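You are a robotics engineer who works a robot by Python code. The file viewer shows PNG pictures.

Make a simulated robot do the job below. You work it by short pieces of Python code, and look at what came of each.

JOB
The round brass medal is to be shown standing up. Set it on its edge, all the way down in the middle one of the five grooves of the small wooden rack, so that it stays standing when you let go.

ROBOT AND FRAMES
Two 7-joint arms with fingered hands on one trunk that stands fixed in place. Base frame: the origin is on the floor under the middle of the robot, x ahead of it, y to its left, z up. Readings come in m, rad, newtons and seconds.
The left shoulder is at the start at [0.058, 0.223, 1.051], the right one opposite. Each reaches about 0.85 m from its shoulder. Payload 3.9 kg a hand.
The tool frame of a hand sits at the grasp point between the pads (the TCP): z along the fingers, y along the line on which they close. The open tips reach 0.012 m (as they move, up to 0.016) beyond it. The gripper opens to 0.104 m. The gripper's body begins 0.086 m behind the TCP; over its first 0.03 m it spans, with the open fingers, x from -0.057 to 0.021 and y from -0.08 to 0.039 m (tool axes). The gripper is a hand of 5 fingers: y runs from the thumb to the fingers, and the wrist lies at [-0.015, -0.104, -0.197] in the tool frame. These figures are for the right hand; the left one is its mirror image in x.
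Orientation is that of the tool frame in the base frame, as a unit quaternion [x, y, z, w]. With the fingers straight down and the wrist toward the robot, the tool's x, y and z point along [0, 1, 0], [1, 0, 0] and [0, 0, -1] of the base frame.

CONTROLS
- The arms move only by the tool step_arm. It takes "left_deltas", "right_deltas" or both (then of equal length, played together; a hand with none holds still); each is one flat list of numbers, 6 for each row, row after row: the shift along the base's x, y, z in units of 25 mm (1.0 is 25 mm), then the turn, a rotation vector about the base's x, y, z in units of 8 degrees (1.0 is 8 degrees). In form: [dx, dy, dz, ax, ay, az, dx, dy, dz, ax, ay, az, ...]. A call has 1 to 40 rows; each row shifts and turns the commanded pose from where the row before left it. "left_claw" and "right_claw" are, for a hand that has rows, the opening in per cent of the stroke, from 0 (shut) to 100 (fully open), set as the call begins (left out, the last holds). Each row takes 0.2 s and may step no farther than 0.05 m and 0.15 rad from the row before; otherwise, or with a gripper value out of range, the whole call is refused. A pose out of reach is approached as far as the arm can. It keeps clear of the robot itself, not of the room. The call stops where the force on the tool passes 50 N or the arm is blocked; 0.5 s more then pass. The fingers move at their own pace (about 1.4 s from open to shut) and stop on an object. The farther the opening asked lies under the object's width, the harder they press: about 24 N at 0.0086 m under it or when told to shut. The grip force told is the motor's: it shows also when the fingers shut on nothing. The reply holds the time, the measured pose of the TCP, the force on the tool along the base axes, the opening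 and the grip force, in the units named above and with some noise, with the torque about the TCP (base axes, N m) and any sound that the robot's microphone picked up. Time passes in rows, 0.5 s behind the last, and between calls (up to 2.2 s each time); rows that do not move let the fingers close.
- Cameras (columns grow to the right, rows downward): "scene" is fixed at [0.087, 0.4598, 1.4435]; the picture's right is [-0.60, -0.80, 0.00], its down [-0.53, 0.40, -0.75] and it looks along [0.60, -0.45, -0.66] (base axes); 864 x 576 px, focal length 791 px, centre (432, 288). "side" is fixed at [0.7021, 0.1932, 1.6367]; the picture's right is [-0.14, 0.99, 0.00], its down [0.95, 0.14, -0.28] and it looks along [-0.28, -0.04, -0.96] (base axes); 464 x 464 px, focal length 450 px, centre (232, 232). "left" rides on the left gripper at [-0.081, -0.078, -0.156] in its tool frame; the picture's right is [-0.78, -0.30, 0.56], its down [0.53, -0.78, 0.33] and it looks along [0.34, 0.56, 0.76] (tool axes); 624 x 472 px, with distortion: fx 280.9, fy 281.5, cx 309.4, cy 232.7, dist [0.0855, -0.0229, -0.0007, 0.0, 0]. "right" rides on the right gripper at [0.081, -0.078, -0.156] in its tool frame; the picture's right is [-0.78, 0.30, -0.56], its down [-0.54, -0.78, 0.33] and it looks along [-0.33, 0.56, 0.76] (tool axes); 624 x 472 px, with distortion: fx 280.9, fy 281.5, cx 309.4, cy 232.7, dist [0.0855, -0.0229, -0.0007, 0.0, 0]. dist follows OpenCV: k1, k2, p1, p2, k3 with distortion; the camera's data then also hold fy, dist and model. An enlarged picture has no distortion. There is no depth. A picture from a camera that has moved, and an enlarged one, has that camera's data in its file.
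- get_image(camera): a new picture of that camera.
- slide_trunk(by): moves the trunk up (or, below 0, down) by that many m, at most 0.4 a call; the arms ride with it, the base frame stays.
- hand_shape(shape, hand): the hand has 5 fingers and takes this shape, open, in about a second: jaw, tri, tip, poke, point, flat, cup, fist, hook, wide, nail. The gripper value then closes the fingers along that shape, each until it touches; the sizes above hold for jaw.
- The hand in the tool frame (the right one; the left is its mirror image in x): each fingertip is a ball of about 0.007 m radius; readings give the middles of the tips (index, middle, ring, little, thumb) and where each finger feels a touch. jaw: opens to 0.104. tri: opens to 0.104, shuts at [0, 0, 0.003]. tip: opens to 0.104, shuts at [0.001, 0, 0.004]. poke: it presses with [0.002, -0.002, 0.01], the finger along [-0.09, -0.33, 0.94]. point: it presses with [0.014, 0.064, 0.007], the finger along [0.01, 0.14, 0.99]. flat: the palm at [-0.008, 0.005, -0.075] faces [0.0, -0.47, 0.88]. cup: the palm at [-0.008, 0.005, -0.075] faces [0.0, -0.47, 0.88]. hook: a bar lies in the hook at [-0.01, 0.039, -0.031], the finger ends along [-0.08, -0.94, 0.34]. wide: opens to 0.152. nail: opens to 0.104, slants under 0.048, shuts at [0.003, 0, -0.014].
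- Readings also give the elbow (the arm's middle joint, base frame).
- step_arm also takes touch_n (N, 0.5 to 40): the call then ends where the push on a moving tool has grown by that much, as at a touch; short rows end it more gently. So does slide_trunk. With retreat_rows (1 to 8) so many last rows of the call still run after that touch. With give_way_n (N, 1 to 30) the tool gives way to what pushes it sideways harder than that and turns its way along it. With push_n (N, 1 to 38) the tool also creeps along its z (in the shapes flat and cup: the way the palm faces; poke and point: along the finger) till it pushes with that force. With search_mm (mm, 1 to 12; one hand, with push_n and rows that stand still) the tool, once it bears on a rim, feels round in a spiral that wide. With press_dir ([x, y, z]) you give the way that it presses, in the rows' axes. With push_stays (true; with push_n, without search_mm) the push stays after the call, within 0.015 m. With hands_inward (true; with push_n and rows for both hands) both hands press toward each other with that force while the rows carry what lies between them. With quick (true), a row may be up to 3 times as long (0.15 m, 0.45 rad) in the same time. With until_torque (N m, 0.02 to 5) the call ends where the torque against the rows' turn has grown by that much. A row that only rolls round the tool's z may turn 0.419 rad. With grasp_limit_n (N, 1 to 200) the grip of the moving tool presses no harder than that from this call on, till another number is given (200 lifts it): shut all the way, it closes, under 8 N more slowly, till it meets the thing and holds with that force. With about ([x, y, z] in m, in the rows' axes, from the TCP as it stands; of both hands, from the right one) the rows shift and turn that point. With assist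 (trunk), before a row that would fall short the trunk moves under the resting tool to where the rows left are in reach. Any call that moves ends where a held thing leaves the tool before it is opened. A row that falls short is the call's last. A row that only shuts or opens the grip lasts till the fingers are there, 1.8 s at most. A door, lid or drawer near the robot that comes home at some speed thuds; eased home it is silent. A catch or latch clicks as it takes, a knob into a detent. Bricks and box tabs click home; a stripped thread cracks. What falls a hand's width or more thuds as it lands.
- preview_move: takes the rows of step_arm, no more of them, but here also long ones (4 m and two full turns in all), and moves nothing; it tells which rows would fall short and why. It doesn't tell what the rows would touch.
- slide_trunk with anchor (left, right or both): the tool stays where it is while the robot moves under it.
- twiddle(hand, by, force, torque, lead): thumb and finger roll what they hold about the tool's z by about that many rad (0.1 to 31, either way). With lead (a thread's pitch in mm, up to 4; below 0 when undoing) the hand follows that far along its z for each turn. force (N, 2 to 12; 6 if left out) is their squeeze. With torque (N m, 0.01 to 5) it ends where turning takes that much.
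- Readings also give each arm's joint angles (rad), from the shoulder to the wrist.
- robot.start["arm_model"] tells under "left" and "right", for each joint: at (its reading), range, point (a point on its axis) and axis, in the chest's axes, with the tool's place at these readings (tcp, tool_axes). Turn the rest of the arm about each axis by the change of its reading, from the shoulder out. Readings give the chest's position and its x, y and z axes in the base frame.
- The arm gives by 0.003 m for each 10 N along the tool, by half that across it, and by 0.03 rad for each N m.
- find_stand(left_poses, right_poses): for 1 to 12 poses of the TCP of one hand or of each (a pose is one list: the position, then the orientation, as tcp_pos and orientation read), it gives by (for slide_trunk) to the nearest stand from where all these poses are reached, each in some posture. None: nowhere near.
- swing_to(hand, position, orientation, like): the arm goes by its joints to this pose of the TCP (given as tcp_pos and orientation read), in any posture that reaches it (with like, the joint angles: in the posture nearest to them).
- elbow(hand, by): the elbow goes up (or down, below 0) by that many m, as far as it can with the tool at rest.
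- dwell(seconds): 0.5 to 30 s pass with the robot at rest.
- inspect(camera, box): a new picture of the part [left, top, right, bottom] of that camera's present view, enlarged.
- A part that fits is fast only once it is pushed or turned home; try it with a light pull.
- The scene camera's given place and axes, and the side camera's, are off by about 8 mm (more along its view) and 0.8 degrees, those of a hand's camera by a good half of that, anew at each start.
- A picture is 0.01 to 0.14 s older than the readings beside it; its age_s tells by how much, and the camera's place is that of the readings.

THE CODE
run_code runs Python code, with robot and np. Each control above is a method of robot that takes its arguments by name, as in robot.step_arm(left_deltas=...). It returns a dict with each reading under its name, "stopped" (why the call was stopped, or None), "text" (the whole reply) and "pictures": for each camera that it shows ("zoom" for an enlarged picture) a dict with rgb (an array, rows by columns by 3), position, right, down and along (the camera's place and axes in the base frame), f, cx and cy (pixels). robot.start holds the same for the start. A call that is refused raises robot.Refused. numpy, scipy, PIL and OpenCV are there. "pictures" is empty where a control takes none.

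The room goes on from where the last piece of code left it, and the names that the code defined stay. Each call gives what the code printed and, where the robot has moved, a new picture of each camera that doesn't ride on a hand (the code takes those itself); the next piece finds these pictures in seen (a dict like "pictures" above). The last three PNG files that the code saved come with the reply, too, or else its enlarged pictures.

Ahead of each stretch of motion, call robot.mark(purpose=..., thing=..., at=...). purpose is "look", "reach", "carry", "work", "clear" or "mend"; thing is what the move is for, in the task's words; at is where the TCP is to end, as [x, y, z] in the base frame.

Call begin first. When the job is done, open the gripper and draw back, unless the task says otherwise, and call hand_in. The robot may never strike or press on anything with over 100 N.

Request:
begin()

```text
The code runs in /workdir/runs/start0.
t: 0.0
left_tcp_pos: [0.4659, 0.4177, 1.0417]
left_orientation: [0.707, 0.707, -0.001, 0.0]
left_wrist_force: [0.1, 0.3, -0.4]
left_torque: [0.03, 0.02, 0.04]
left_gripper_width: 0.1037
left_finger_force: 0.0
left_shape: jaw
left_fingertips: [[-0.0059, 0.0588, 0.0031], [0.0111, 0.0589, 0.0049], [0.0277, 0.0604, 0.0005], [0.043, 0.0571, -0.0185], [0.0007, -0.0589, 0.0018]]
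left_joint angles: [1.262, 1.133, -0.243, 1.845, 1.239, -1.897, 0.37]
left_elbow: [0.1924, 0.5154, 1.0033]
right_tcp_pos: [0.5654, -0.0939, 1.0119]
right_orientation: [0.707, 0.707, -0.001, 0.0]
right_wrist_force: [0.0, 0.0, -0.4]
right_torque: [0.0, 0.0, 0.02]
right_gripper_width: 0.1036
right_finger_force: 0.0
right_shape: jaw
right_fingertips: [[0.0059, 0.0578, 0.003], [-0.0117, 0.0587, 0.0039], [-0.0285, 0.0587, 0.0007], [-0.0429, 0.057, -0.0196], [0.0, -0.0591, 0.0022]]
right_joint angles: [1.861, 0.513, -1.225, 1.698, -2.012, 1.688, -2.063]
right_elbow: [0.3516, -0.3666, 1.0929]
trunk travel left (down, up): [-0.175, 0.216]
chest position: [0.0206, 0.0008, 1.0567]
chest axes: [[0.9857, 0.0, -0.1685], [-0.0002, 1.0, -0.0013], [0.1685, 0.0013, 0.9857]]
at 0 s; pictures: scene, side
```

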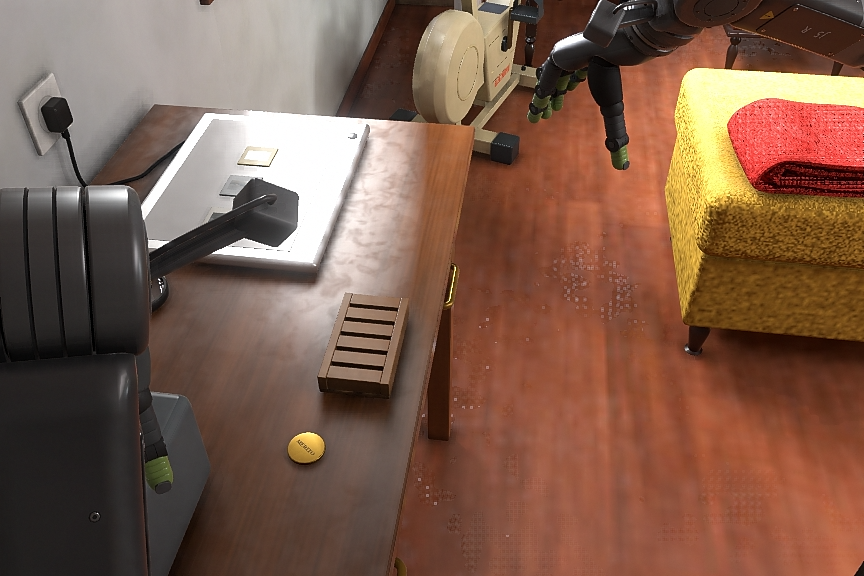

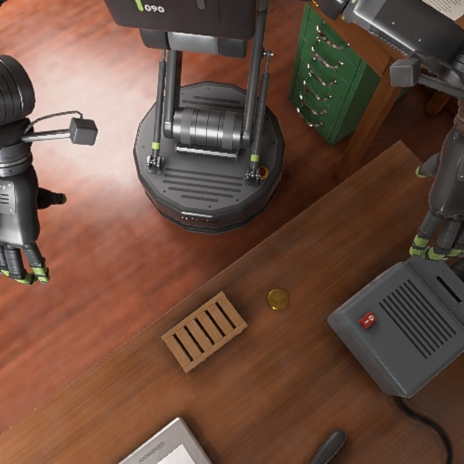

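```python
from PIL import Image
import cv2, json
print(robot.start.keys())
for k,p in robot.start['pictures'].items():
    print(k,{a:(b if a!='rgb' else b.shape) for a,b in p.items()})
print(robot.start['arm_model'])
Z={}
def zoom(cam,box,name):
    r=robot.inspect(camera=cam,box=box)
    p=r['pictures']['zoom']; Z[name]=p
    Image.fromarray(np.asarray(p['rgb']).astype(np.uint8)).save(name+'.png')
    print(name,{a:(b if a!='rgb' else b.shape) for a,b in p.items()})
    return p
zoom('scene',[270,270,450,480],'z_scene');
zoom('side',[150,265,310,385],'z_side');
zoom('scene',[267,415,347,480],'z_medal');
```

```text
dict_keys(['stopped', 'text', 't', 'left_tcp_pos', 'left_orientation', 'left_wrist_force', 'left_torque', 'left_gripper_width', 'left_finger_force', 'left_shape', 'left_fingertips', 'left_joint angles', 'left_elbow', 'right_tcp_pos', 'right_orientation', 'right_wrist_force', 'right_torque', 'right_gripper_width', 'right_finger_force', 'right_shape', 'right_fingertips', 'right_joint angles', 'right_elbow', 'trunk travel left (down, up)', 'chest position', 'chest axes', 'pictures', 'arm_model'])
scene {'position': array([0.087 , 0.4598, 1.4435]), 'right': array([-0.6024, -0.7982,  0.    ]), 'down': array([-0.5274,  0.3981, -0.7506]), 'along': array([ 0.5991, -0.4522, -0.6608]), 'f': 791.3, 'cx': 432.0, 'cy': 288.0, 'age_s': 0.09, 'rgb': (576, 864, 3)}
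right {'position': array([ 0.4902, -0.0115,  1.1672]), 'right': array([ 0.2974, -0.776 ,  0.5562]), 'down': array([-0.7772, -0.5351, -0.3311]), 'along': array([ 0.5546, -0.3338, -0.7623]), 'f': 280.9, 'cx': 309.4, 'cy': 232.7, 'fy': 281.5, 'dist': array([ 0.0855, -0.0229, -0.0007,  0.    ,  0.    ]), 'model': 'radial', 'age_s': 0.052, 'rgb': (472, 624, 3)}
left {'position': array([0.3888, 0.337 , 1.1966]), 'right': array([-0.2967, -0.7761, -0.5565]), 'down': array([-0.7766,  0.5352, -0.3324]), 'along': array([ 0.5558,  0.3335, -0.7614]), 'f': 280.9, 'cx': 309.4, 'cy': 232.7, 'fy': 281.5, 'dist': array([ 0.0855, -0.0229, -0.0007,  0.    ,  0.    ]), 'model': 'radial', 'age_s': 0.047, 'rgb': (472, 624, 3)}
side {'position': array([0.7021, 0.1932, 1.6367]), 'right': array([-0.1421,  0.9899,  0.    ]), 'down': array([ 0.9491,  0.1362, -0.284 ]), 'along': array([-0.2811, -0.0403, -0.9588]), 'f': 450.2, 'cx': 232.0, 'cy': 232.0, 'age_s': 0.111, 'rgb': (464, 464, 3)}
{'left': {'at': [1.2624, 1.13254, -0.24208, 1.84516, 1.24006, -1.89717, 0.37053], 'range': [[-1.15192, 2.96706], [-0.40143, 2.56563], [-2.56563, 2.56563], [0.03491, 2.51327], [-2.86234, 2.86234], [-2.00713, 2.00713], [-3.00197, 3.00197]], 'point': [[0.0378, 0.1521, 0.0006], [0.0378, 0.2217, 0.0007], [0.0775, 0.3107, -0.0118], [0.1803, 0.5163, -0.0237], [0.2267, 0.4999, 0.062], [0.3031, 0.4291, 0.2393], [0.3432, 0.4292, 0.2016]], 'axis': [[0.0002, -1.0, -0.0013], [0.3016, -0.0012, 0.9534], [-0.4044, -0.9057, 0.1268], [0.7659, -0.4112, -0.4942], [-0.3715, 0.3442, -0.8622], [-0.2475, -0.9318, -0.2654], [-0.7285, -0.0016, 0.6851]], 'slides': [False, False, False, False, False, False, False], 'tcp': [0.4395, 0.4145, 0.0626], 'tool_axes': [[-0.0006, 1.0, 0.0017], [0.9855, 0.0003, 0.1695], [0.1695, 0.0018, -0.9855]]}, 'right':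 {'at': [1.86017, 0.5126, -1.22592, 1.69786, -2.01271, 1.68704, -2.06246], 'range': [[-1.15192, 2.96706], [-0.40143, 2.56563], [-2.56563, 2.56563], [0.03491, 2.51327], [-2.86234, 2.86234], [-2.00713, 2.00713], [-3.00197, 3.00197]], 'point': [[0.0379, -0.1549, 0.0002], [0.0379, -0.2244, 0.0001], [0.1199, -0.2727, 0.0246], [0.3183, -0.3688, 0.091], [0.3586, -0.2918, 0.138], [0.4072, -0.1118, 0.2247], [0.4472, -0.1117, 0.187]], 'axis': [[0.0002, -1.0, -0.0013], [0.2872, 0.0013, -0.9579], [0.8348, -0.4907, 0.2496], [-0.429, -0.2958, 0.8535], [0.2364, 0.8752, 0.4221], [-0.6047, 0.4725, -0.6412], [0.7281, 0.0015, -0.6855]], 'slides': [False, False, False, False, False, False, False], 'tcp': [0.5435, -0.0964, 0.048], 'tool_axes': [[-0.0007, 1.0, 0.0014], [0.9856, 0.0005, 0.1689], [0.1689, 0.0015, -0.9856]]}}
z_scene {'position': array([0.087 , 0.4598, 1.4435]), 'right': array([-0.6024, -0.7982,  0.    ]), 'down': array([-0.5274,  0.3981, -0.7506]), 'along': array([ 0.5991, -0.4522, -0.6608]), 'f': 2170.4, 'cx': 629.5, 'cy': 49.4, 'age_s': 0.09, 'rgb': (576, 864, 3)}
z_side {'position': array([0.7021, 0.1932, 1.6367]), 'right': array([-0.1421,  0.9899,  0.    ]), 'down': array([ 0.9491,  0.1362, -0.284 ]), 'along': array([-0.2811, -0.0403, -0.9588]), 'f': 1305.7, 'cx': 237.8, 'cy': -37.7, 'age_s': 0.111, 'rgb': (464, 464, 3)}
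z_medal {'position': array([0.087 , 0.4598, 1.4435]), 'right': array([-0.6024, -0.7982,  0.    ]), 'down': array([-0.5274,  0.3981, -0.7506]), 'along': array([ 0.5991, -0.4522, -0.6608]), 'f': 7011.9, 'cx': 1539.7, 'cy': -1125.4, 'age_s': 0.09, 'rgb': (576, 864, 3)}
at 0 s; pictures: z_scene.png, z_side.png, z_medal.png
```

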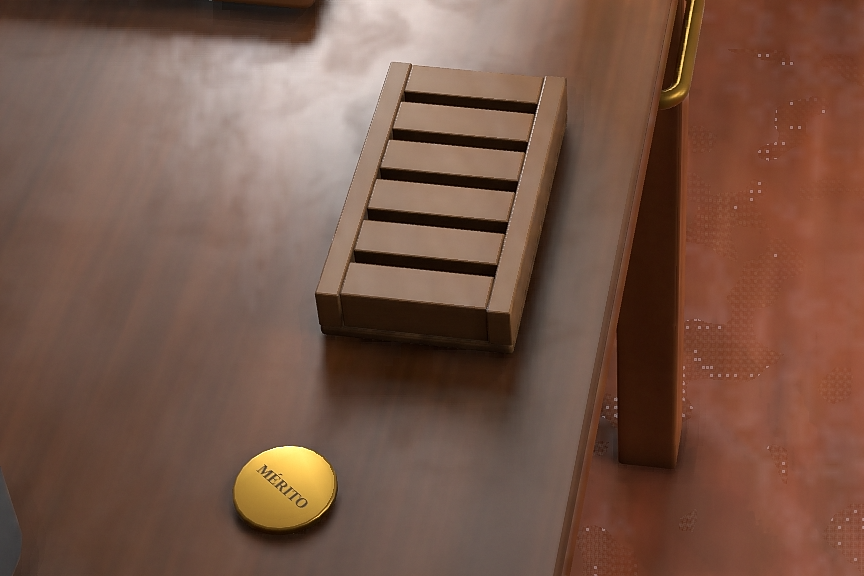

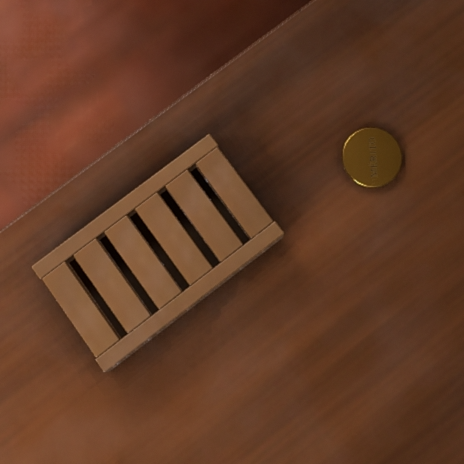

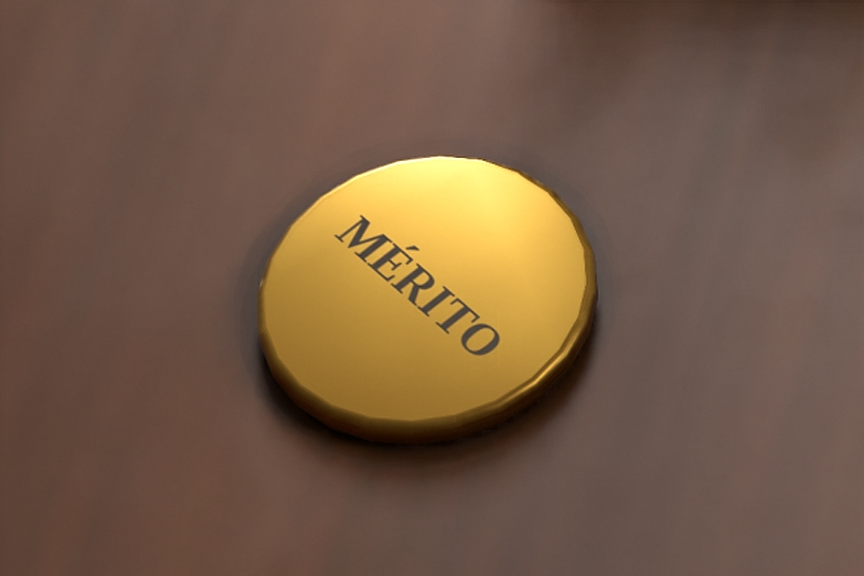

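```python
for c in ['left','right']:
    r=robot.get_image(camera=c); p=r['pictures'][c]; Z[c+'0']=p
    Image.fromarray(np.asarray(p['rgb']).astype(np.uint8)).save(c+'0.png')
zoom('scene',[295,285,445,405],'z_rack');
```

```text
z_rack {'position': array([0.087 , 0.4598, 1.4435]), 'right': array([-0.6024, -0.7982,  0.    ]), 'down': array([-0.5274,  0.3981, -0.7506]), 'along': array([ 0.5991, -0.4522, -0.6608]), 'f': 3798.1, 'cx': 729.6, 'cy': 14.4, 'age_s': 0.09, 'rgb': (576, 864, 3)}
at 0 s; pictures: left0.png, right0.png, z_rack.png
```

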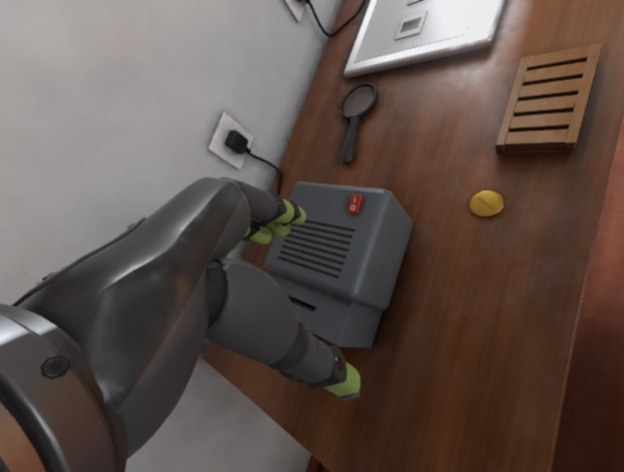

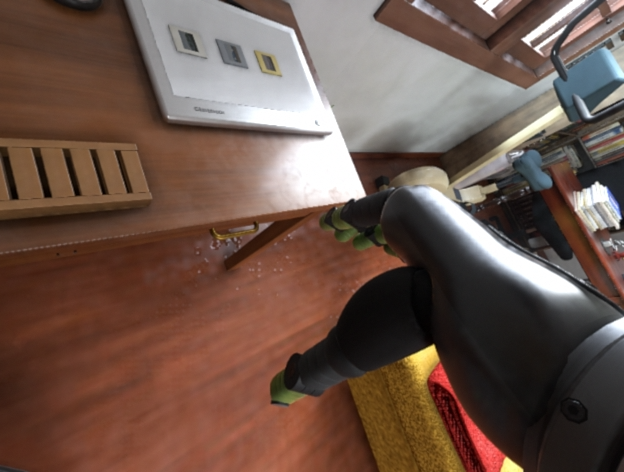

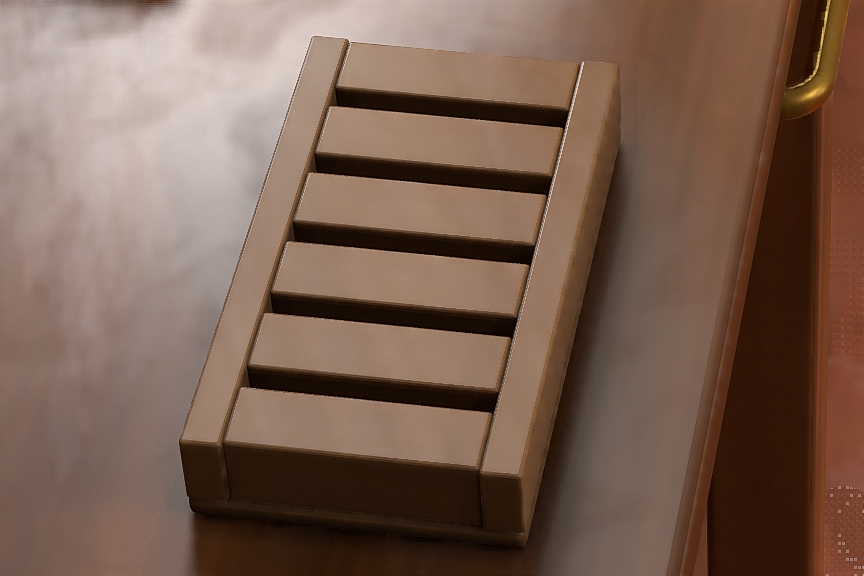

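```python
zoom('left',[455,30,615,230],'z_left');
zoom('right',[0,115,170,235],'z_right');
zoom('side',[156,286,252,382],'z_side2');
```

```text
z_left {'position': array([0.3888, 0.337 , 1.1966]), 'right': array([-0.2967, -0.7761, -0.5565]), 'down': array([-0.7766,  0.5352, -0.3324]), 'along': array([ 0.5558,  0.3335, -0.7614]), 'f': 696.1, 'cx': -127.8, 'cy': 476.8, 'age_s': 0.047, 'rgb': (471, 624, 3)}
z_right {'position': array([ 0.4902, -0.0115,  1.1672]), 'right': array([ 0.2974, -0.776 ,  0.5562]), 'down': array([-0.7772, -0.5351, -0.3311]), 'along': array([ 0.5546, -0.3338, -0.7623]), 'f': 1129.7, 'cx': 1167.9, 'cy': 459.7, 'age_s': 0.052, 'rgb': (471, 624, 3)}
z_side2 {'position': array([0.7021, 0.1932, 1.6367]), 'right': array([-0.1421,  0.9899,  0.    ]), 'down': array([ 0.9491,  0.1362, -0.284 ]), 'along': array([-0.2811, -0.0403, -0.9588]), 'f': 2176.1, 'cx': 367.3, 'cy': -261.0, 'age_s': 0.111, 'rgb': (464, 464, 3)}
at 0 s; pictures: z_left.png, z_right.png, z_side2.png
```

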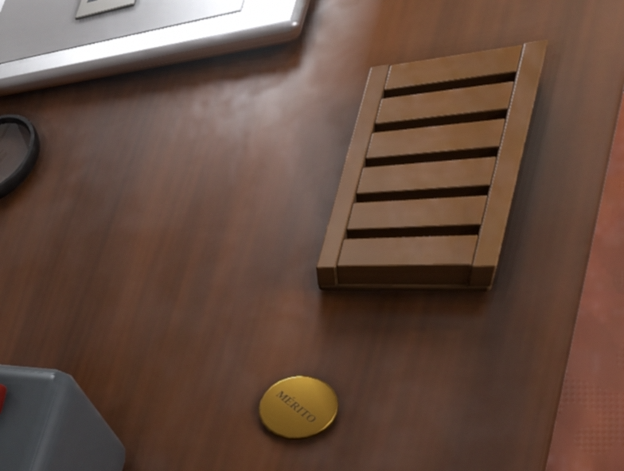

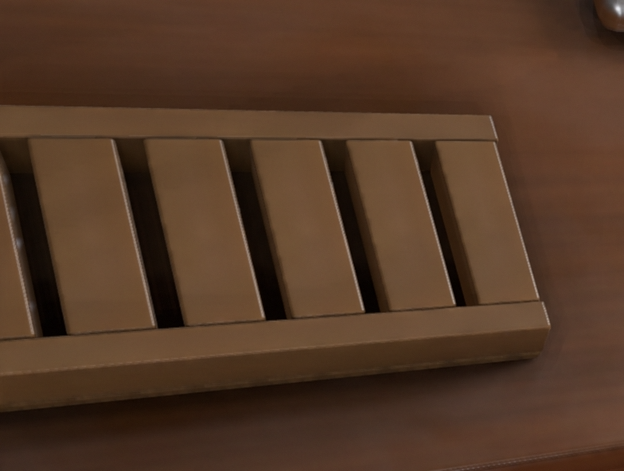

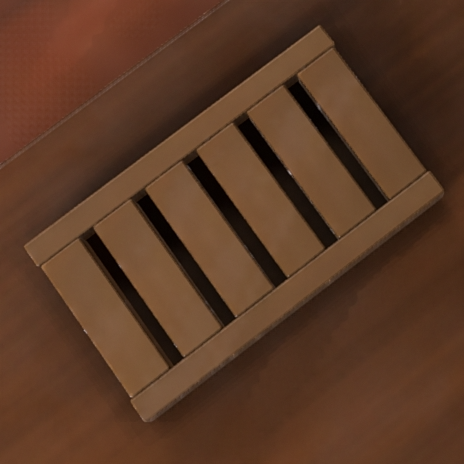

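```python
from scipy.spatial.transform import Rotation as Rot
from scipy.optimize import least_squares
np.set_printoptions(precision=4,suppress=True)
def ray(p,u,v):
    if 'dist' in p and p.get('dist') is not None:
        K=np.array([[p['f'],0,p['cx']],[0,p.get('fy',p['f']),p['cy']],[0,0,1]])
        x,y=cv2.undistortPoints(np.array([[[u,v]]],float),K,np.array(p['dist'],float))[0,0]
    else:
        x=(u-p['cx'])/p['f']; y=(v-p['cy'])/p['f']
    d=np.array(p['right'])*x+np.array(p['down'])*y+np.array(p['along'])
    return np.array(p['position']),d/np.linalg.norm(d)
def proj(p,X):
    d=np.asarray(X,float)-np.array(p['position'])
    x=d@np.array(p['right']);y=d@np.array(p['down']);z=d@np.array(p['along'])
    x=x/z;y=y/z
    if 'dist' in p and p.get('dist') is not None:
        k1,k2,p1,p2,k3=p['dist']; r2=x*x+y*y; s=1+k1*r2+k2*r2*r2
        x,y=x*s+2*p1*x*y+p2*(r2+2*x*x), y*s+p1*(r2+2*y*y)+2*p2*x*y
    return np.stack([p['f']*x+p['cx'],p.get('fy',p['f'])*y+p['cy']],-1)
def tri(obs):
    A=np.zeros((3,3));b=np.zeros(3);R=[]
    for n,u,v in obs:
        o,d=ray(Z[n],u,v);M=np.eye(3)-np.outer(d,d);A+=M;b+=M@o;R.append((o,M))
    X=np.linalg.solve(A,b)
    return X,[round(1000*np.linalg.norm(M@(X-o)),1) for o,M in R]
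def onz(n,u,v,z):
    o,d=ray(Z[n],u,v);return o+d*(z-o[2])/d[2]
OBS={'FL':[('z_rack',313,36),('z_left',371,66),('z_side2',146,420),('z_right',491,116)],
'FR':[('z_rack',619,63),('z_left',547,41),('z_side2',24,246),('z_right',551,325)],
'NR':[('z_rack',521,475),('z_left',496,266),('z_side2',321,25)],
'NL':[('z_rack',179,441),('z_left',317,267),('z_side2',443,191)],
'medal':[('z_medal',427,289),('z_left',299,405),('z_side',372,157)]}
P={}
for k,o in OBS.items():
    P[k],e=tri(o);print(k,P[k],e)
for a,b in [('FL','FR'),('NL','NR'),('FL','NL'),('FR','NR')]:
    d=P[a]-P[b];print(a,b,np.linalg.norm(d),np.degrees(np.arctan2(d[1],d[0])))
```

```text
FL [0.7282 0.1076 0.7895] [np.float64(7.2), np.float64(1.8), np.float64(6.3), np.float64(8.0)]
FR [0.6723 0.0516 0.7895] [np.float64(7.4), np.float64(3.8), np.float64(5.5), np.float64(7.1)]
NR [0.5717 0.1552 0.7993] [np.float64(3.6), np.float64(3.1), np.float64(2.1)]
NL [0.6273 0.2098 0.7986] [np.float64(2.7), np.float64(3.1), np.float64(2.4)]
medal [0.5684 0.2607 0.7784] [np.float64(1.6), np.float64(2.0), np.float64(3.1)]
FL FR 0.07907157279317051 45.02612665758419
NL NR 0.07798165548358234 44.45798896385432
FL NL 0.14389571884047156 -45.38791184263242
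FR NR 0.14472688867060435 -45.820959051126636
at 0 s; pictures: none, as the robot has not moved
```

```python
zoom('scene',[270,420,480,576],'z_edge');
zoom('side',[225,205,345,325],'z_edge_side');
zoom('right',[0,170,340,310],'z_edge_right');
```

```text
z_edge {'position': array([0.087 , 0.4598, 1.4435]), 'right': array([-0.6024, -0.7982,  0.    ]), 'down': array([-0.5274,  0.3981, -0.7506]), 'along': array([ 0.5991, -0.4522, -0.6608]), 'f': 2921.6, 'cx': 642.5, 'cy': -487.4, 'age_s': 0.09, 'rgb': (576, 864, 3)}
z_edge_side {'position': array([0.7021, 0.1932, 1.6367]), 'right': array([-0.1421,  0.9899,  0.    ]), 'down': array([ 0.9491,  0.1362, -0.284 ]), 'along': array([-0.2811, -0.0403, -0.9588]), 'f': 1740.9, 'cx': 27.1, 'cy': 104.4, 'age_s': 0.111, 'rgb': (464, 464, 3)}
z_edge_right {'position': array([ 0.4902, -0.0115,  1.1672]), 'right': array([ 0.2974, -0.776 ,  0.5562]), 'down': array([-0.7772, -0.5351, -0.3311]), 'along': array([ 0.5546, -0.3338, -0.7623]), 'f': 546.1, 'cx': 564.4, 'cy': 221.5, 'age_s': 0.052, 'rgb': (471, 624, 3)}
at 0 s; pictures: z_edge.png, z_edge_side.png, z_edge_right.png
```

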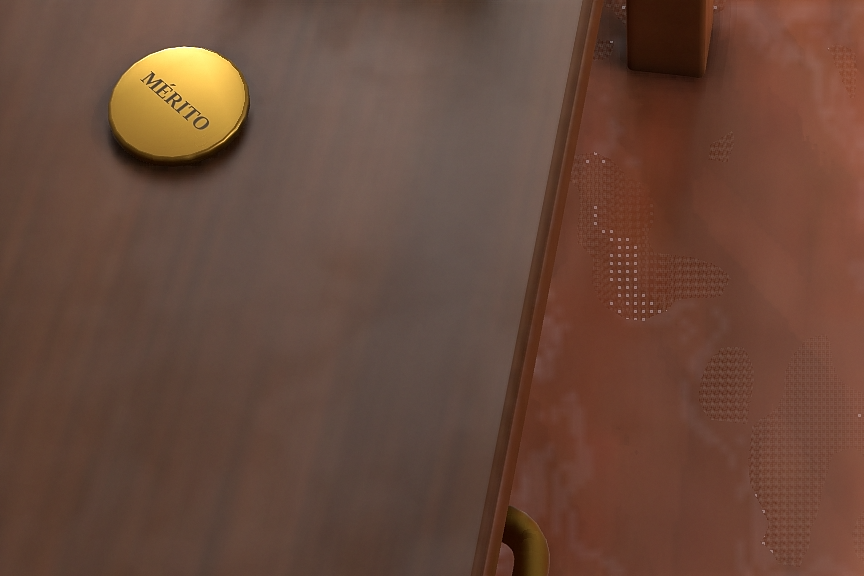

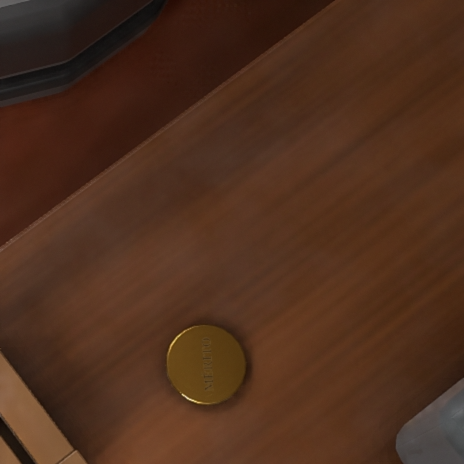

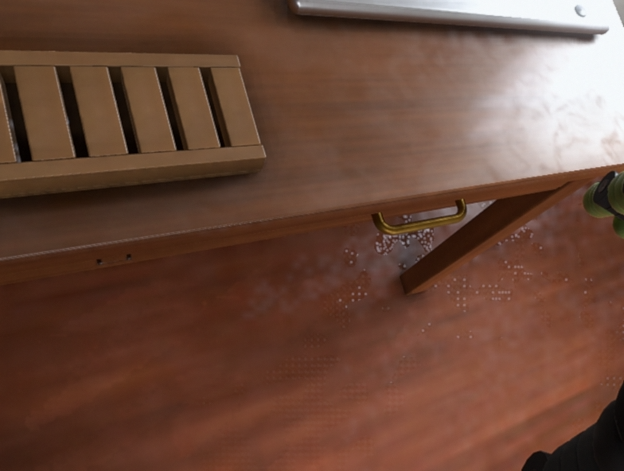

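```python
cams={'scene':['z_rack','z_medal','z_edge','z_scene','scene0'],'side':['z_side2','z_side','z_edge_side','side0'],'left':['z_left','left0'],'right':['z_right','z_edge_right','right0']}
Z['scene0']=robot.start['pictures']['scene'];Z['side0']=robot.start['pictures']['side']
camof={n:c for c,ns in cams.items() for n in ns}
def corr(p,d):
    q=dict(p);R=Rot.from_rotvec(d[3:6]).as_matrix()
    q['position']=np.array(p['position'])+d[:3]
    for k in['right','down','along']:q[k]=R@np.array(p[k])
    return q
# rack frame: u along length (away from medal), v away from desk edge
def rk(m,u,v,dz=0):
    c,s=np.cos(m[2]),np.sin(m[2]);return np.array([m[0]+c*u-s*v,m[1]+s*u+c*v,m[3]+dz])
RO=[] # (img,u,v, fn)
def corner(su,sv):return lambda m:rk(m,su*m[4]/2,sv*m[5]/2)
def gro(i,su,sv):return lambda m:rk(m,i*m[7]+su*m[8]/2,sv*m[6]/2)
for k,(su,sv) in {'FL':(1,1),'FR':(1,-1),'NR':(-1,-1),'NL':(-1,1)}.items():
    for n,u,v in OBS[k]:RO.append((n,u,v,corner(su,sv)))
G={2:[(335,88),(570,110),(329,106),(563,127)],1:[(315,151),(552,176),(309,172),(546,194)],0:[(293,220),(535,246),(287,241),(529,264)],-1:[(271,291),(517,318),(265,313),(510,337)],-2:[(247,365),(498,393),(241,387),(492,412)]}
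for i,q in G.items():
    for (u,v),(su,sv) in zip(q,[(1,1),(1,-1),(-1,1),(-1,-1)]):RO.append(('z_rack',u,v,gro(i,su,sv)))
G={2:[(414,141),(456,305),(435,141),(479,303)],1:[(322,140),(365,312),(345,140),(389,310)],0:[(222,139),(265,319),(249,140),(288,317)],-1:[(114,138),(157,327),(145,139),(186,325)]}
for i,q in G.items():
    for (u,v),(su,sv) in zip(q,[(-1,1),(-1,-1),(1,1),(1,-1)]):RO.append(('z_right',u,v,gro(i,su,sv)))
EDGE=[('z_edge',589,0),('z_edge',474,570),('z_edge_side',0,249),('z_edge_side',333,0),('z_edge_right',0,260),('z_edge_right',620,164),('z_left',553,440),('z_left',622,95),('side0',0,434),('side0',402,141),('scene0',470,128),('left0',556,460)]
def res(x):
    m=x[:9];med=x[9:12];ed=x[12:14];D={c:x[14+6*i:20+6*i] for i,c in enumerate(cams)}
    r=[]
    for n,u,v,f in RO:
        r+=list((proj(corr(Z[n],D[camof[n]]),f(m))-[u,v])/1.5)
    for n,u,v in OBS['medal']:
        r+=list((proj(corr(Z[n],D[camof[n]]),med)-[u,v])/(3 if n=='z_medal' else 1))
    for n,u,v in EDGE:
        o,d=ray(corr(Z[n],D[camof[n]]),u,v);X=o+d*(med[2]-0.004-o[2])/d[2]
        r.append((X[0]*np.cos(ed[0])+X[1]*np.sin(ed[0])-ed[1])/0.002)
    for c in cams:
        s=1 if c in('scene','side') else 0.55
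        r+=list(D[c][:3]/(0.006*s));r+=list(D[c][3:]/(0.009*s))
    return np.array(r)
x0=np.r_[0.65,0.131,-np.pi/4,0.795,0.144,0.078,0.058,0.025,0.007,P['medal'],np.pi/4,0.52,np.zeros(24)]
S=least_squares(res,x0,x_scale=0.01);x=S.x
sd=np.sqrt(np.diag(np.linalg.inv(S.jac.T@S.jac)))
print('rack',x[:9],np.degrees(x[2]));print(sd[:14]);print('medal',x[9:12],'edge',np.degrees(x[12]),x[13],'dist',x[9]*np.cos(x[12])+x[10]*np.sin(x[12])-x[13])
print(x[14:].reshape(4,6));print(np.round(S.fun,1))
D0={c:x[14+6*i:20+6*i].copy() for i,c in enumerate(cams)};M0=x.copy()
def onzc(n,u,v,z):
    o,d=ray(corr(Z[n],D0[camof[n]]),u,v);return o+d*(z-o[2])/d[2]
zt=x[11]
print('diam',np.linalg.norm(onzc('z_medal',259,300,zt)-onzc('z_medal',596,275,zt)),np.linalg.norm(onzc('z_edge_side',166,364,zt)-onzc('z_edge_side',246,364,zt)))
p=corr(Z['z_rack'],D0['scene'])
for dz in[0,-.015,-.018,-.02,-.022,-.025]:print(dz,proj(p,rk(x[:9],-x[4]/2,-x[5]/2,dz)),proj(p,rk(x[:9],-x[4]/2,x[5]/2,dz)))
```

```text
rack [ 0.6541  0.1257 -0.7866  0.7799  0.1412  0.08    0.06    0.0244  0.0064] -45.06649336222057
[0.0031 0.0026 0.0034 0.0047 0.0012 0.0007 0.0005 0.0002 0.0002 0.0029
 0.0025 0.005  0.0036 0.0027]
medal [0.5723 0.256  0.7581] edge 45.13293621802873 0.47523733699310655 dist 0.10995468271875719
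[[-0.0004 -0.0008 -0.0056  0.0042  0.0055 -0.0031]
 [ 0.002  -0.0043 -0.0012 -0.0047 -0.0036  0.0021]
 [-0.0023  0.0012  0.0019 -0.0025  0.002  -0.0003]
 [ 0.0018  0.0003  0.0001  0.0012 -0.0025 -0.0003]]
[-0.2 -0.4  0.3  1.1 -1.2 -0.   0.2 -0.3 -0.3  0.6  0.1 -1.2  0.5 -0.8
 -0.8  0.6 -0.   1.2  0.1 -0.9  0.1  0.4  0.5  0.   0.1  0.1  0.6  0.2
  0.2 -0.3 -1.5 -0.2  0.6 -0.8  0.3 -0.  -0.3  1.5 -0.5  0.1 -0.1 -0.6
  0.5  0.1 -0.   1.  -0.6 -0.5  0.1 -0.6  0.3  0.  -0.3  1.  -0.5 -0.5
 -0.4 -0.9  1.  -0.2  0.1  0.8 -0.1 -0.7 -0.1 -0.5  0.5  0.2 -1.1 -0.3
 -0.1  0.1  0.1 -0.2 -0.2  0.3 -0.3 -0.  -0.3 -0.1  0.9  0.1  0.3 -0.
  0.5  0.2 -0.2  0.   0.4 -0.3  2.7  0.   0.4  0.4 -1.1  0.  -0.6 -0.1
 -0.5 -0.1  0.1 -0.5 -0.1  0.9 -0.1  0.2 -0.   1.  -0.1 -1.  -0.5 -0.4
 -0.3 -0.5 -0.7  1.4  1.8 -0.6 -0.1 -0.1 -0.9  0.5  0.6 -0.3  0.3 -0.7
 -0.2 -0.5 -0.4  0.2 -0.7  0.4  0.6 -0.5  0.4 -0.1  0.5  0.1  0.   0.2
 -0.5 -0.1]
diam 0.039761106777372865 0.04021770960901636
0 [520.9365 476.8105] [179.7444 441.0311]
-0.015 [523.3052 519.8847] [185.9314 484.1126]
-0.018 [523.7725 528.3824] [187.1521 492.6127]
-0.02 [524.0829 534.0261] [187.9629 498.2583]
-0.022 [524.3923 539.6528] [188.7712 503.8871]
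-0.025 [524.8547 548.0612] [189.9792 512.2988]
at 0 s; pictures: none, as the robot has not moved
```

```python
AM=robot.start['arm_model']
CH=(np.array(robot.start['chest position']),np.array(robot.start['chest axes']).T)
def fk(h,q,ch=None):
    ch=ch or CH;a=AM[h];R=np.eye(3);t=np.zeros(3);pts=[]
    for i in range(7):
        p=np.array(a['point'][i]);ax=np.array(a['axis'][i]);ax=ax/np.linalg.norm(ax)
        pts.append(R@p+t)
        Ri=Rot.from_rotvec(ax*(q[i]-a['at'][i])).as_matrix()
        t=t+R@(p-Ri@p);R=R@Ri
    pos=R@np.array(a['tcp'])+t;Rt=R@np.array(a['tool_axes']).T
    return ch[0]+ch[1]@pos,ch[1]@Rt,np.array([ch[0]+ch[1]@p for p in pts])
print(fk('left',AM['left']['at']))
def frame(y,z):
    z=np.array(z,float);z/=np.linalg.norm(z);y=np.array(y,float);y-=z*(y@z);y/=np.linalg.norm(y)
    return np.stack([np.cross(y,z),y,z],1)
def quat(R):return Rot.from_matrix(R).as_quat()
def ik(h,pos,R,q0,ch=None):
    rg=np.array(AM[h]['range'])
    def f(q):
        p,Rt,_=fk(h,q,ch);return np.r_[(p-pos)*10,Rot.from_matrix(Rt@R.T).as_rotvec(),(q-q0)*0.003]
    s=least_squares(f,np.clip(q0,rg[:,0]+.051,rg[:,1]-.051),bounds=(rg[:,0]+.05,rg[:,1]-.05))
    return s.x,np.linalg.norm(s.fun[:6])
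N=np.array([np.cos(M0[12]),np.sin(M0[12]),0]);U=np.array([N[1],-N[0],0]);UP=np.array([0,0,1.])
med=M0[9:12].copy();edge=med-N*0.110;print('edge pt',edge)
rackc=rk(M0[:9],0,0)
poses={'drag y=N':(med+UP*.01,frame(N,-UP)),'drag y=U':(med+UP*.01,frame(U,-UP)),
'pinch palmdown':(edge-N*.012,frame(UP,N)),'pinch palmup':(edge-N*.012,frame(-UP,N)),
'ins y=U':(rackc+UP*.015,frame(U,-UP)),'ins y=-U':(rackc+UP*.015,frame(-U,-UP))}
for h in['left','right']:
    for k,(p,R) in poses.items():
        q,e=ik(h,p,R,np.array(AM[h]['at']))
        r=robot.find_stand(**{h+'_poses':[list(p)+list(quat(R))]})
        print(h,k,np.round(q,2),round(e,3),'elbow',fk(h,q)[2][3],r.get('text'))
```

```text
(array([0.4643, 0.4154, 1.0438]), array([[-0.0005,  1.    ,  0.001 ],
       [ 1.    ,  0.0005,  0.0005],
       [ 0.0005,  0.001 , -1.    ]]), array([[0.0579, 0.1529, 1.0507],
       [0.0579, 0.2225, 1.0507],
       [0.0949, 0.3115, 1.0316],
       [0.1942, 0.5171, 1.0023],
       [0.2544, 0.5008, 1.079 ],
       [0.3596, 0.4302, 1.2409],
       [0.3928, 0.4303, 1.197 ]]))
edge pt [0.4947 0.1781 0.7581]
left drag y=N [ 0.98  0.56 -0.76  1.73  0.28 -1.87  1.34] 0.0 elbow [0.2752 0.3837 0.865 ] by: 0.0
left drag y=U [ 0.89  0.73 -0.5   1.57  1.18 -1.31 -0.38] 0.0 elbow [0.2356 0.4348 0.8745] by: 0.0
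left pinch palmdown [ 0.56  0.25 -1.23  1.34 -1.69 -1.96  1.65] 0.0 elbow [0.1882 0.2842 0.7559] by: -0.1
left pinch palmup [ 1.51  0.3  -1.95  1.86  0.64 -1.96 -0.7 ] 0.0 elbow [0.3665 0.3017 0.9719] by: 0.0
left ins y=U [ 1.18  0.38 -0.69  1.24  1.01 -1.3  -0.29] 0.0 elbow [0.3286 0.3318 0.9008] by: -0.1
left ins y=-U [ 1.63 -0.22 -1.05  0.13  0.7  -1.9   2.61] 0.23 elbow [0.3732 0.1344 1.0271] by: None
right drag y=N [ 1.55 -0.35 -1.57  0.74 -1.99  0.86 -2.73] 0.021 elbow [ 0.3532 -0.092   0.9933] by: -0.1
right drag y=U [ 1.51 -0.35 -1.57  0.94 -2.39  1.33 -1.06] 0.543 elbow [ 0.3509 -0.092   0.9824] by: None
right pinch palmdown [ 0.58  0.01 -1.03  1.03 -2.81 -0.97 -2.95] 0.242 elbow [ 0.2    -0.2094  0.7551] by: -0.1
right pinch palmup [ 1.51  0.11 -1.92  1.78 -2.81  0.91  1.43] 0.046 elbow [ 0.3755 -0.2418  0.9694] by: 0.0
right ins y=U [ 1.61 -0.35 -1.57  0.62 -2.32  1.44 -1.35] 0.207 elbow [ 0.3564 -0.092   1.013 ] by: None
right ins y=-U [ 1.73 -0.21 -2.52  0.35 -2.81 -1.15 -2.18] 0.579 elbow [ 0.3756 -0.1429  1.031 ] by: None
at 0 s; pictures: scene, side
```

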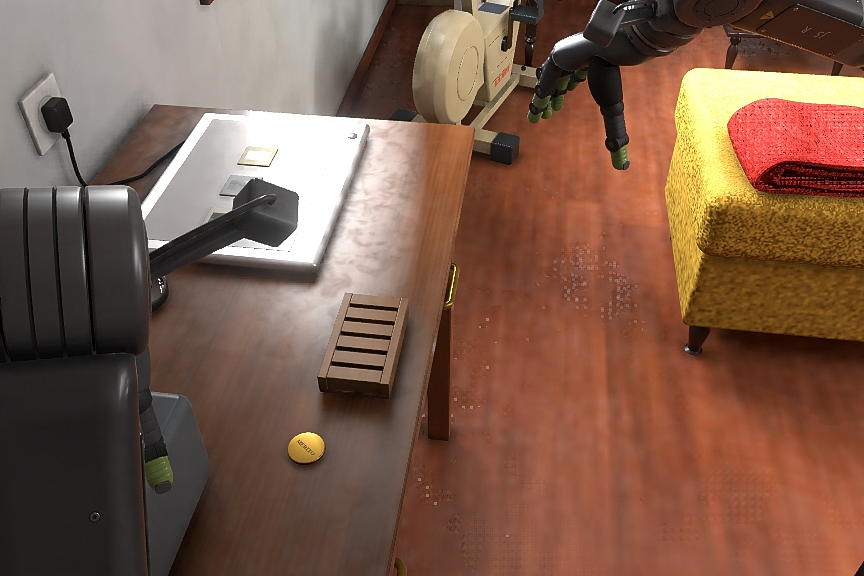

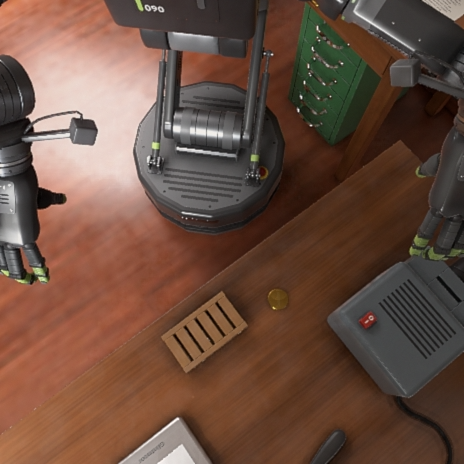

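```python
def tric(obs,D=None):
    D=D or D0
    A=np.zeros((3,3));b=np.zeros(3);R=[]
    for n,u,v in obs:
        o,d=ray(corr(Z[n],D[camof[n]]),u,v);M=np.eye(3)-np.outer(d,d);A+=M;b+=M@o;R.append((o,M))
    X=np.linalg.solve(A,b)
    return X,[round(float(1000*np.linalg.norm(M@(X-o))),1) for o,M in R]
print('switch',tric([('side0',368,320),('left0',355,204)]))
print('dev corner',tric([('side0',329,321),('left0',388,191),('scene0',186,396)]))
print('handle',onzc('scene0',402,565,0.70))
def skewz(a):a=np.radians(a);return N*np.cos(a)+U*np.sin(a)
def tiltz(a):a=np.radians(a);return -UP*np.cos(a)+N*np.sin(a)
rg=np.array(AM['left']['range'])
def manifold(p,R,seed):
    out=[]
    for q3 in np.arange(-2.4,0.6,0.3):
        q0=np.array(seed,float);q0[2]=q3
        def f(q):
            pp,Rt,_=fk('left',q);return np.r_[(pp-p)*10,Rot.from_matrix(Rt@R.T).as_rotvec(),(q[2]-q3)]
        s=least_squares(f,q0)
        if np.linalg.norm(s.fun)<1e-3:
            m=np.min(np.minimum(s.x-rg[:,0],rg[:,1]-s.x))
            out.append((round(float(m),2),np.round(s.x,2),fk('left',s.x)[2][3]))
    return out
for sk in[0,15,30]:
    print('palm up skew',sk)
    for o in manifold(edge-N*.012,frame(-UP,skewz(sk)),[1.2,0.3,-1.2,1.86,0.64,-1.9,-0.7]):print('  ',*o)
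print('palm down')
for o in manifold(edge-N*.012,frame(UP,N),[0.56,0.25,-1.23,1.34,-1.69,-1.96,1.65]):print('  ',*o)
print('ins tilt 25')
for o in manifold(rackc+UP*.015,frame(U,tiltz(25)),[1.18,0.38,-0.69,1.24,1.01,-1.3,-0.29]):print('  ',*o)
```

```text
switch (array([0.6051, 0.3944, 0.8923]), [0.4, 0.4])
dev corner (array([0.6137, 0.346 , 0.8634]), [9.0, 6.7, 3.6])
handle [0.4299 0.2361 0.7   ]
palm up skew 0
   0.17 [ 1.89  0.04 -2.4   1.86  1.05 -1.58 -0.36] [0.3841 0.221  1.0871]
   0.15 [ 1.64  0.24 -2.1   1.86  0.78 -1.86 -0.57] [0.3779 0.283  1.0103]
   -0.02 [ 1.38  0.34 -1.8   1.86  0.49 -2.03 -0.83] [0.3518 0.3131 0.9363]
   -0.11 [ 1.11  0.36 -1.5   1.86  0.17 -2.12 -1.12] [0.3133 0.319  0.8686]
   -0.11 [ 0.85  0.3  -1.2   1.86 -0.19 -2.12 -1.44] [0.264  0.3022 0.8081]
   0.01 [ 0.59  0.16 -0.9   1.86 -0.56 -2.   -1.77] [0.2031 0.2583 0.7586]
   0.26 [ 0.35 -0.1  -0.6   1.86 -0.9  -1.75 -2.07] [0.1336 0.178  0.7345]
   -0.08 [ 0.16 -0.49 -0.3   1.86 -1.21 -1.35 -2.29] [0.0748 0.0644 0.7637]
   -0.5 [ 0.08 -0.9  -0.    1.86 -1.47 -0.9  -2.41] [ 0.0598 -0.0345  0.8467]
   -0.77 [ 0.16 -1.18  0.3   1.86 -1.67 -0.61 -2.41] [ 0.0761 -0.0775  0.919 ]
palm up skew 15
   0.17 [ 1.87  0.16 -2.4   2.04  0.75 -1.6  -0.46] [0.3825 0.2629 1.0775]
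   0.2 [ 1.6   0.37 -2.1   2.04  0.52 -1.81 -0.75] [0.3653 0.325  0.9989]
   0.09 [ 1.33  0.47 -1.8   2.04  0.28 -1.92 -1.02] [0.3324 0.3535 0.9275]
   0.04 [ 1.06  0.49 -1.5   2.04  0.04 -1.96 -1.3 ] [0.2905 0.3589 0.8636]
   0.07 [ 0.78  0.43 -1.2   2.04 -0.22 -1.94 -1.59] [0.2396 0.3433 0.8055]
   0.17 [ 0.51  0.29 -0.9   2.04 -0.48 -1.83 -1.9 ] [0.1774 0.3007 0.7553]
   0.4 [ 0.26  0.02 -0.6   2.04 -0.75 -1.6  -2.23] [0.1046 0.217  0.7259]
   -0.01 [ 0.05 -0.41 -0.3   2.04 -0.97 -1.21 -2.57] [0.0419 0.0851 0.7531]
   -0.51 [-0.04 -0.91 -0.    2.04 -1.08 -0.74 -2.91] [ 0.0352 -0.0363  0.8502]
   -0.81 [ 0.05 -1.21  0.3   2.04 -1.01 -0.46 -3.2 ] [ 0.0629 -0.0825  0.9296]
palm up skew 30
   0.17 [ 1.82  0.35 -2.4   2.18  0.42 -1.57 -0.66] [0.3705 0.322  1.0605]
   0.33 [ 1.56  0.54 -2.1   2.18  0.26 -1.68 -0.97] [0.3411 0.3762 0.9884]
   0.28 [ 1.29  0.63 -1.8   2.18  0.11 -1.73 -1.23] [0.3042 0.3999 0.926 ]
   0.27 [ 1.01  0.65 -1.5   2.18 -0.03 -1.74 -1.47] [0.2631 0.4044 0.8703]
   0.3 [ 0.74  0.6  -1.2   2.18 -0.18 -1.71 -1.71] [0.2161 0.3915 0.8181]
   0.34 [ 0.47  0.47 -0.9   2.18 -0.33 -1.64 -1.99] [0.1597 0.3554 0.7685]
   0.34 [ 0.22  0.21 -0.6   2.18 -0.5  -1.49 -2.33] [0.092  0.2795 0.7293]
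   0.18 [ 0.01 -0.22 -0.3   2.18 -0.63 -1.21 -2.78] [0.0285 0.1438 0.7335]
   -0.36 [-0.08 -0.76 -0.    2.18 -0.6  -0.86 -3.34] [ 0.0202 -0.0042  0.8164]
   -0.83 [ 0.01 -1.12  0.3   2.18 -0.41 -0.67 -3.83] [ 0.0545 -0.07    0.902 ]
palm down
   -0.62 [ 1.27  0.06 -2.4   1.34 -0.27 -2.63  2.22] [0.3437 0.2304 0.8897]
   -0.5 [ 1.11  0.2  -2.1   1.34 -0.83 -2.51  1.87] [0.3142 0.2692 0.8511]
   -0.33 [ 0.92  0.27 -1.8   1.34 -1.2  -2.33  1.7 ] [0.2752 0.29   0.8142]
   -0.13 [ 0.73  0.28 -1.5   1.34 -1.47 -2.14  1.64] [0.2309 0.2942 0.7812]
   0.07 [ 0.55  0.24 -1.2   1.34 -1.71 -1.94  1.65] [0.1835 0.2822 0.7535]
   0.28 [ 0.37  0.14 -0.9   1.34 -1.95 -1.73  1.7 ] [0.1358 0.253  0.7334]
   0.38 [ 0.22 -0.02 -0.6   1.34 -2.22 -1.53  1.82] [0.0925 0.2056 0.7248]
   0.18 [ 0.12 -0.23 -0.3   1.34 -2.54 -1.35  2.  ] [0.0625 0.1434 0.7323]
   -0.05 [ 0.09 -0.45 -0.    1.34 -2.9  -1.25  2.24] [0.0537 0.0786 0.7558]
   -0.38 [ 0.12 -0.66  0.3   1.34 -3.25 -1.24  2.48] [0.0651 0.0262 0.7879]
ins tilt 25
   0.17 [ 2.11  0.37 -2.4   1.52  1.05 -0.47  0.72] [0.3528 0.3276 1.1492]
   0.47 [ 1.94  0.49 -2.1   1.52  1.01 -0.66  0.51] [0.3507 0.3627 1.099 ]
   0.77 [ 1.74  0.56 -1.8   1.52  0.94 -0.82  0.35] [0.3457 0.3802 1.0475]
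   0.98 [ 1.54  0.57 -1.5   1.52  0.86 -0.97  0.2 ] [0.3386 0.3837 0.9964]
   0.91 [ 1.34  0.54 -1.2   1.52  0.75 -1.1   0.05] [0.3295 0.3738 0.9455]
   0.78 [ 1.16  0.44 -0.9   1.52  0.62 -1.23 -0.12] [0.3181 0.3485 0.8954]
   0.66 [ 1.    0.28 -0.6   1.52  0.45 -1.35 -0.33] [0.3044 0.3035 0.8497]
   0.46 [ 0.89  0.06 -0.3   1.52  0.23 -1.44 -0.58] [0.2894 0.2366 0.8186]
   0.2 [ 0.85 -0.2  -0.    1.52 -0.02 -1.47 -0.87] [0.2766 0.1567 0.8151]
   -0.05 [ 0.89 -0.45  0.3   1.52 -0.25 -1.43 -1.14] [0.2695 0.0847 0.8411]
at 0 s; pictures: none, as the robot has not moved
```

```python
LAST={'r':robot.start}
def pose(r=None):
    r=r or LAST['r'];return np.array(r['left_tcp_pos']),Rot.from_quat(r['left_orientation']).as_matrix()
def show(r):
    LAST['r']=r
    for k in['t','stopped','left_tcp_pos','left_orientation','left_wrist_force','left_torque','left_gripper_width','left_finger_force','left_fingertips','left_joint angles','left_elbow','chest position']:
        if k in r:print(k,r[k])
    for k in r:
        if 'touch' in k or 'sound' in k or 'feel' in k:print(k,r[k])
def rows_from(path):
    out=[]
    for (p0,R0),(p1,R1) in zip(path[:-1],path[1:]):
        out+=list((p1-p0)/0.025)+list(Rot.from_matrix(R1@R0.T).as_rotvec()/np.radians(8))
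    return [float(v) for v in out]
def ease(n):
    t=np.linspace(0,1,n+1);return 0.5*t+0.5*(3*t*t-2*t**3)
def bez(ctrl,s):
    c=[np.array(a,float) for a in ctrl]
    while len(c)>1:c=[a*(1-s)+b*s for a,b in zip(c[:-1],c[1:])]
    return c[0]
def path_to(p1,R1,n,via=(),start=None,rs=(0,1)):
    p0,R0=start or pose();w=Rot.from_matrix(R1@R0.T).as_rotvec()
    return [(bez([p0,*via,p1],s),Rot.from_rotvec(w*np.clip((s-rs[0])/(rs[1]-rs[0]),0,1)).as_matrix()@R0) for s in ease(n)]
def save(p,name):
    Z[name]=p;Image.fromarray(np.asarray(p['rgb']).astype(np.uint8)).save(name+'.png')
TP={}
def snap(name,cam='left'):
    r=robot.get_image(camera=cam);save(r['pictures'][cam],name);camof[name]=cam;return r
def zm(cam,box,name):
    r=robot.inspect(camera=cam,box=[int(b) for b in box]);save(r['pictures']['zoom'],name);camof[name]=cam;return r
Rdrag=frame(U,tiltz(20))
hov=med+N*0.0+UP*0.075
robot.mark(purpose='reach',thing='round brass medal',at=[float(v) for v in med+UP*0.008])
r=robot.hand_shape(shape='tip',hand='left');print(r['text']);LAST['r']=r
pa=path_to(hov,Rdrag,11,via=[np.array([0.53,0.27,1.0])])
print(robot.preview_move(left_deltas=rows_from(pa))['text'])
snap('l1');
```

```text
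t: 0.9
left_tcp_pos: [0.4663, 0.4174, 1.042]
left_orientation: [0.707, 0.707, -0.001, 0.0]
left_wrist_force: [0.4, 0.7, -0.1]
left_torque: [-0.02, -0.03, 0.0]
left_gripper_width: 0.1036
left_finger_force: 0.1
left_shape: tip
left_fingertips: [[0.0004, 0.0575, 0.0029], [0.0087, -0.0042, -0.0412], [0.024, -0.0081, -0.0495], [0.0356, -0.0095, -0.0561], [0.0007, -0.0589, 0.0018]]
left_joint angles: [1.265, 1.131, -0.244, 1.843, 1.239, -1.899, 0.372]
left_elbow: [0.1967, 0.5168, 1.0007]
right_tcp_pos: [0.5658, -0.0937, 1.0119]
right_orientation: [0.707, 0.707, -0.001, 0.0]
right_wrist_force: [0.3, -0.1, 0.7]
right_torque: [0.01, 0.02, -0.02]
right_gripper_width: 0.1036
right_finger_force: 0.0
right_shape: jaw
right_fingertips: [[0.0059, 0.0578, 0.003], [-0.0117, 0.0587, 0.0039], [-0.0285, 0.0587, 0.0007], [-0.0429, 0.057, -0.0196], [0.0, -0.0591, 0.0022]]
right_joint angles: [1.861, 0.511, -1.227, 1.695, -2.012, 1.688, -2.065]
right_elbow: [0.3516, -0.3666, 1.0929]
trunk travel left (down, up): [-0.175, 0.216]
chest position: [0.0205, 0.0008, 1.0567]
chest axes: [[0.9857, -0.0003, -0.1684], [0.0, 1.0, -0.0013], [0.1684, 0.0013, 0.9857]]
every row is in reach
left fingertips at the last pose, as now bent (base frame): [[0.613, 0.215, 0.831], [0.564, 0.254, 0.877], [0.57, 0.265, 0.89], [0.575, 0.272, 0.899], [0.53, 0.297, 0.832]]
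at 1 s; pictures: scene, side, l1.png
```

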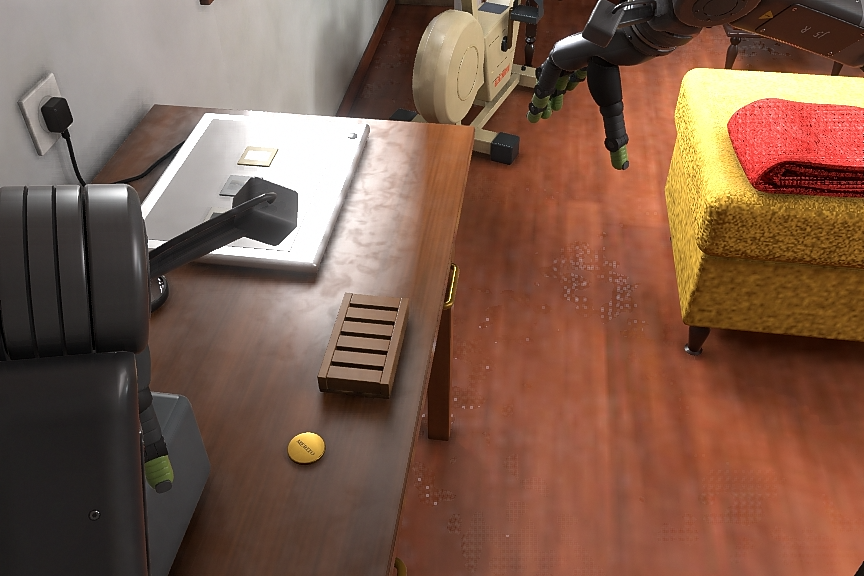

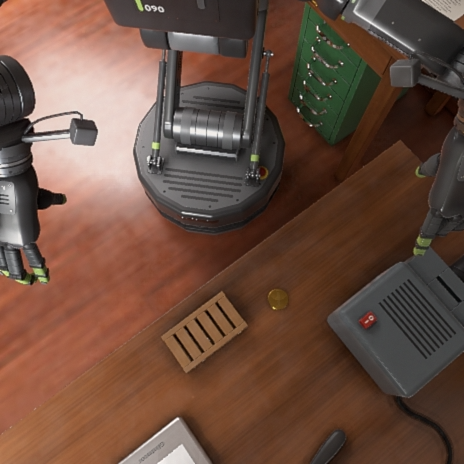

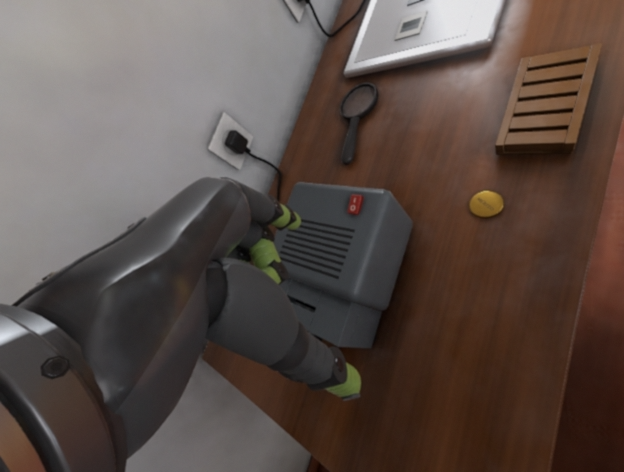

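```python
hov=med+UP*0.055
pa=path_to(hov,Rdrag,12,via=[np.array([0.53,0.26,0.99])])
r=robot.step_arm(left_deltas=rows_from(pa),left_claw=4);show(r)
r=snap('l2');show(r);TP['l2']=pose(r)
print(hov,quat(Rdrag))
```

```text
t 4.5
stopped None
left_tcp_pos [0.5716, 0.2565, 0.8164]
left_orientation [0.909, 0.379, 0.16, -0.066]
left_wrist_force [-0.3, -0.5, 0.1]
left_torque [-0.01, 0.01, -0.01]
left_gripper_width 0.003
left_finger_force 0.1
left_fingertips [[-0.0009, 0.0092, 0.0041], [0.0093, -0.0041, -0.0468], [0.0254, -0.0064, -0.0551], [0.0356, -0.008, -0.0622], [0.0, -0.0109, 0.003]]
left_joint angles [0.991, 0.88, -0.707, 1.864, 0.935, -1.23, -0.182]
left_elbow [0.23, 0.4666, 0.9143]
chest position [0.0207, 0.0007, 1.0578]
stopped None
Traceback (most recent call last):
  File "code10", line 5, in <module>
    r=snap('l2');show(r);TP['l2']=pose(r)
                                  ~~~~^^^
  File "code9", line 4, in pose
    r=r or LAST['r'];return np.array(r['left_tcp_pos']),Rot.from_quat(r['left_orientation']).as_matrix()
                                     ~^^^^^^^^^^^^^^^^
KeyError: 'left_tcp_pos'
at 5 s; pictures: scene, side, l2.png
```

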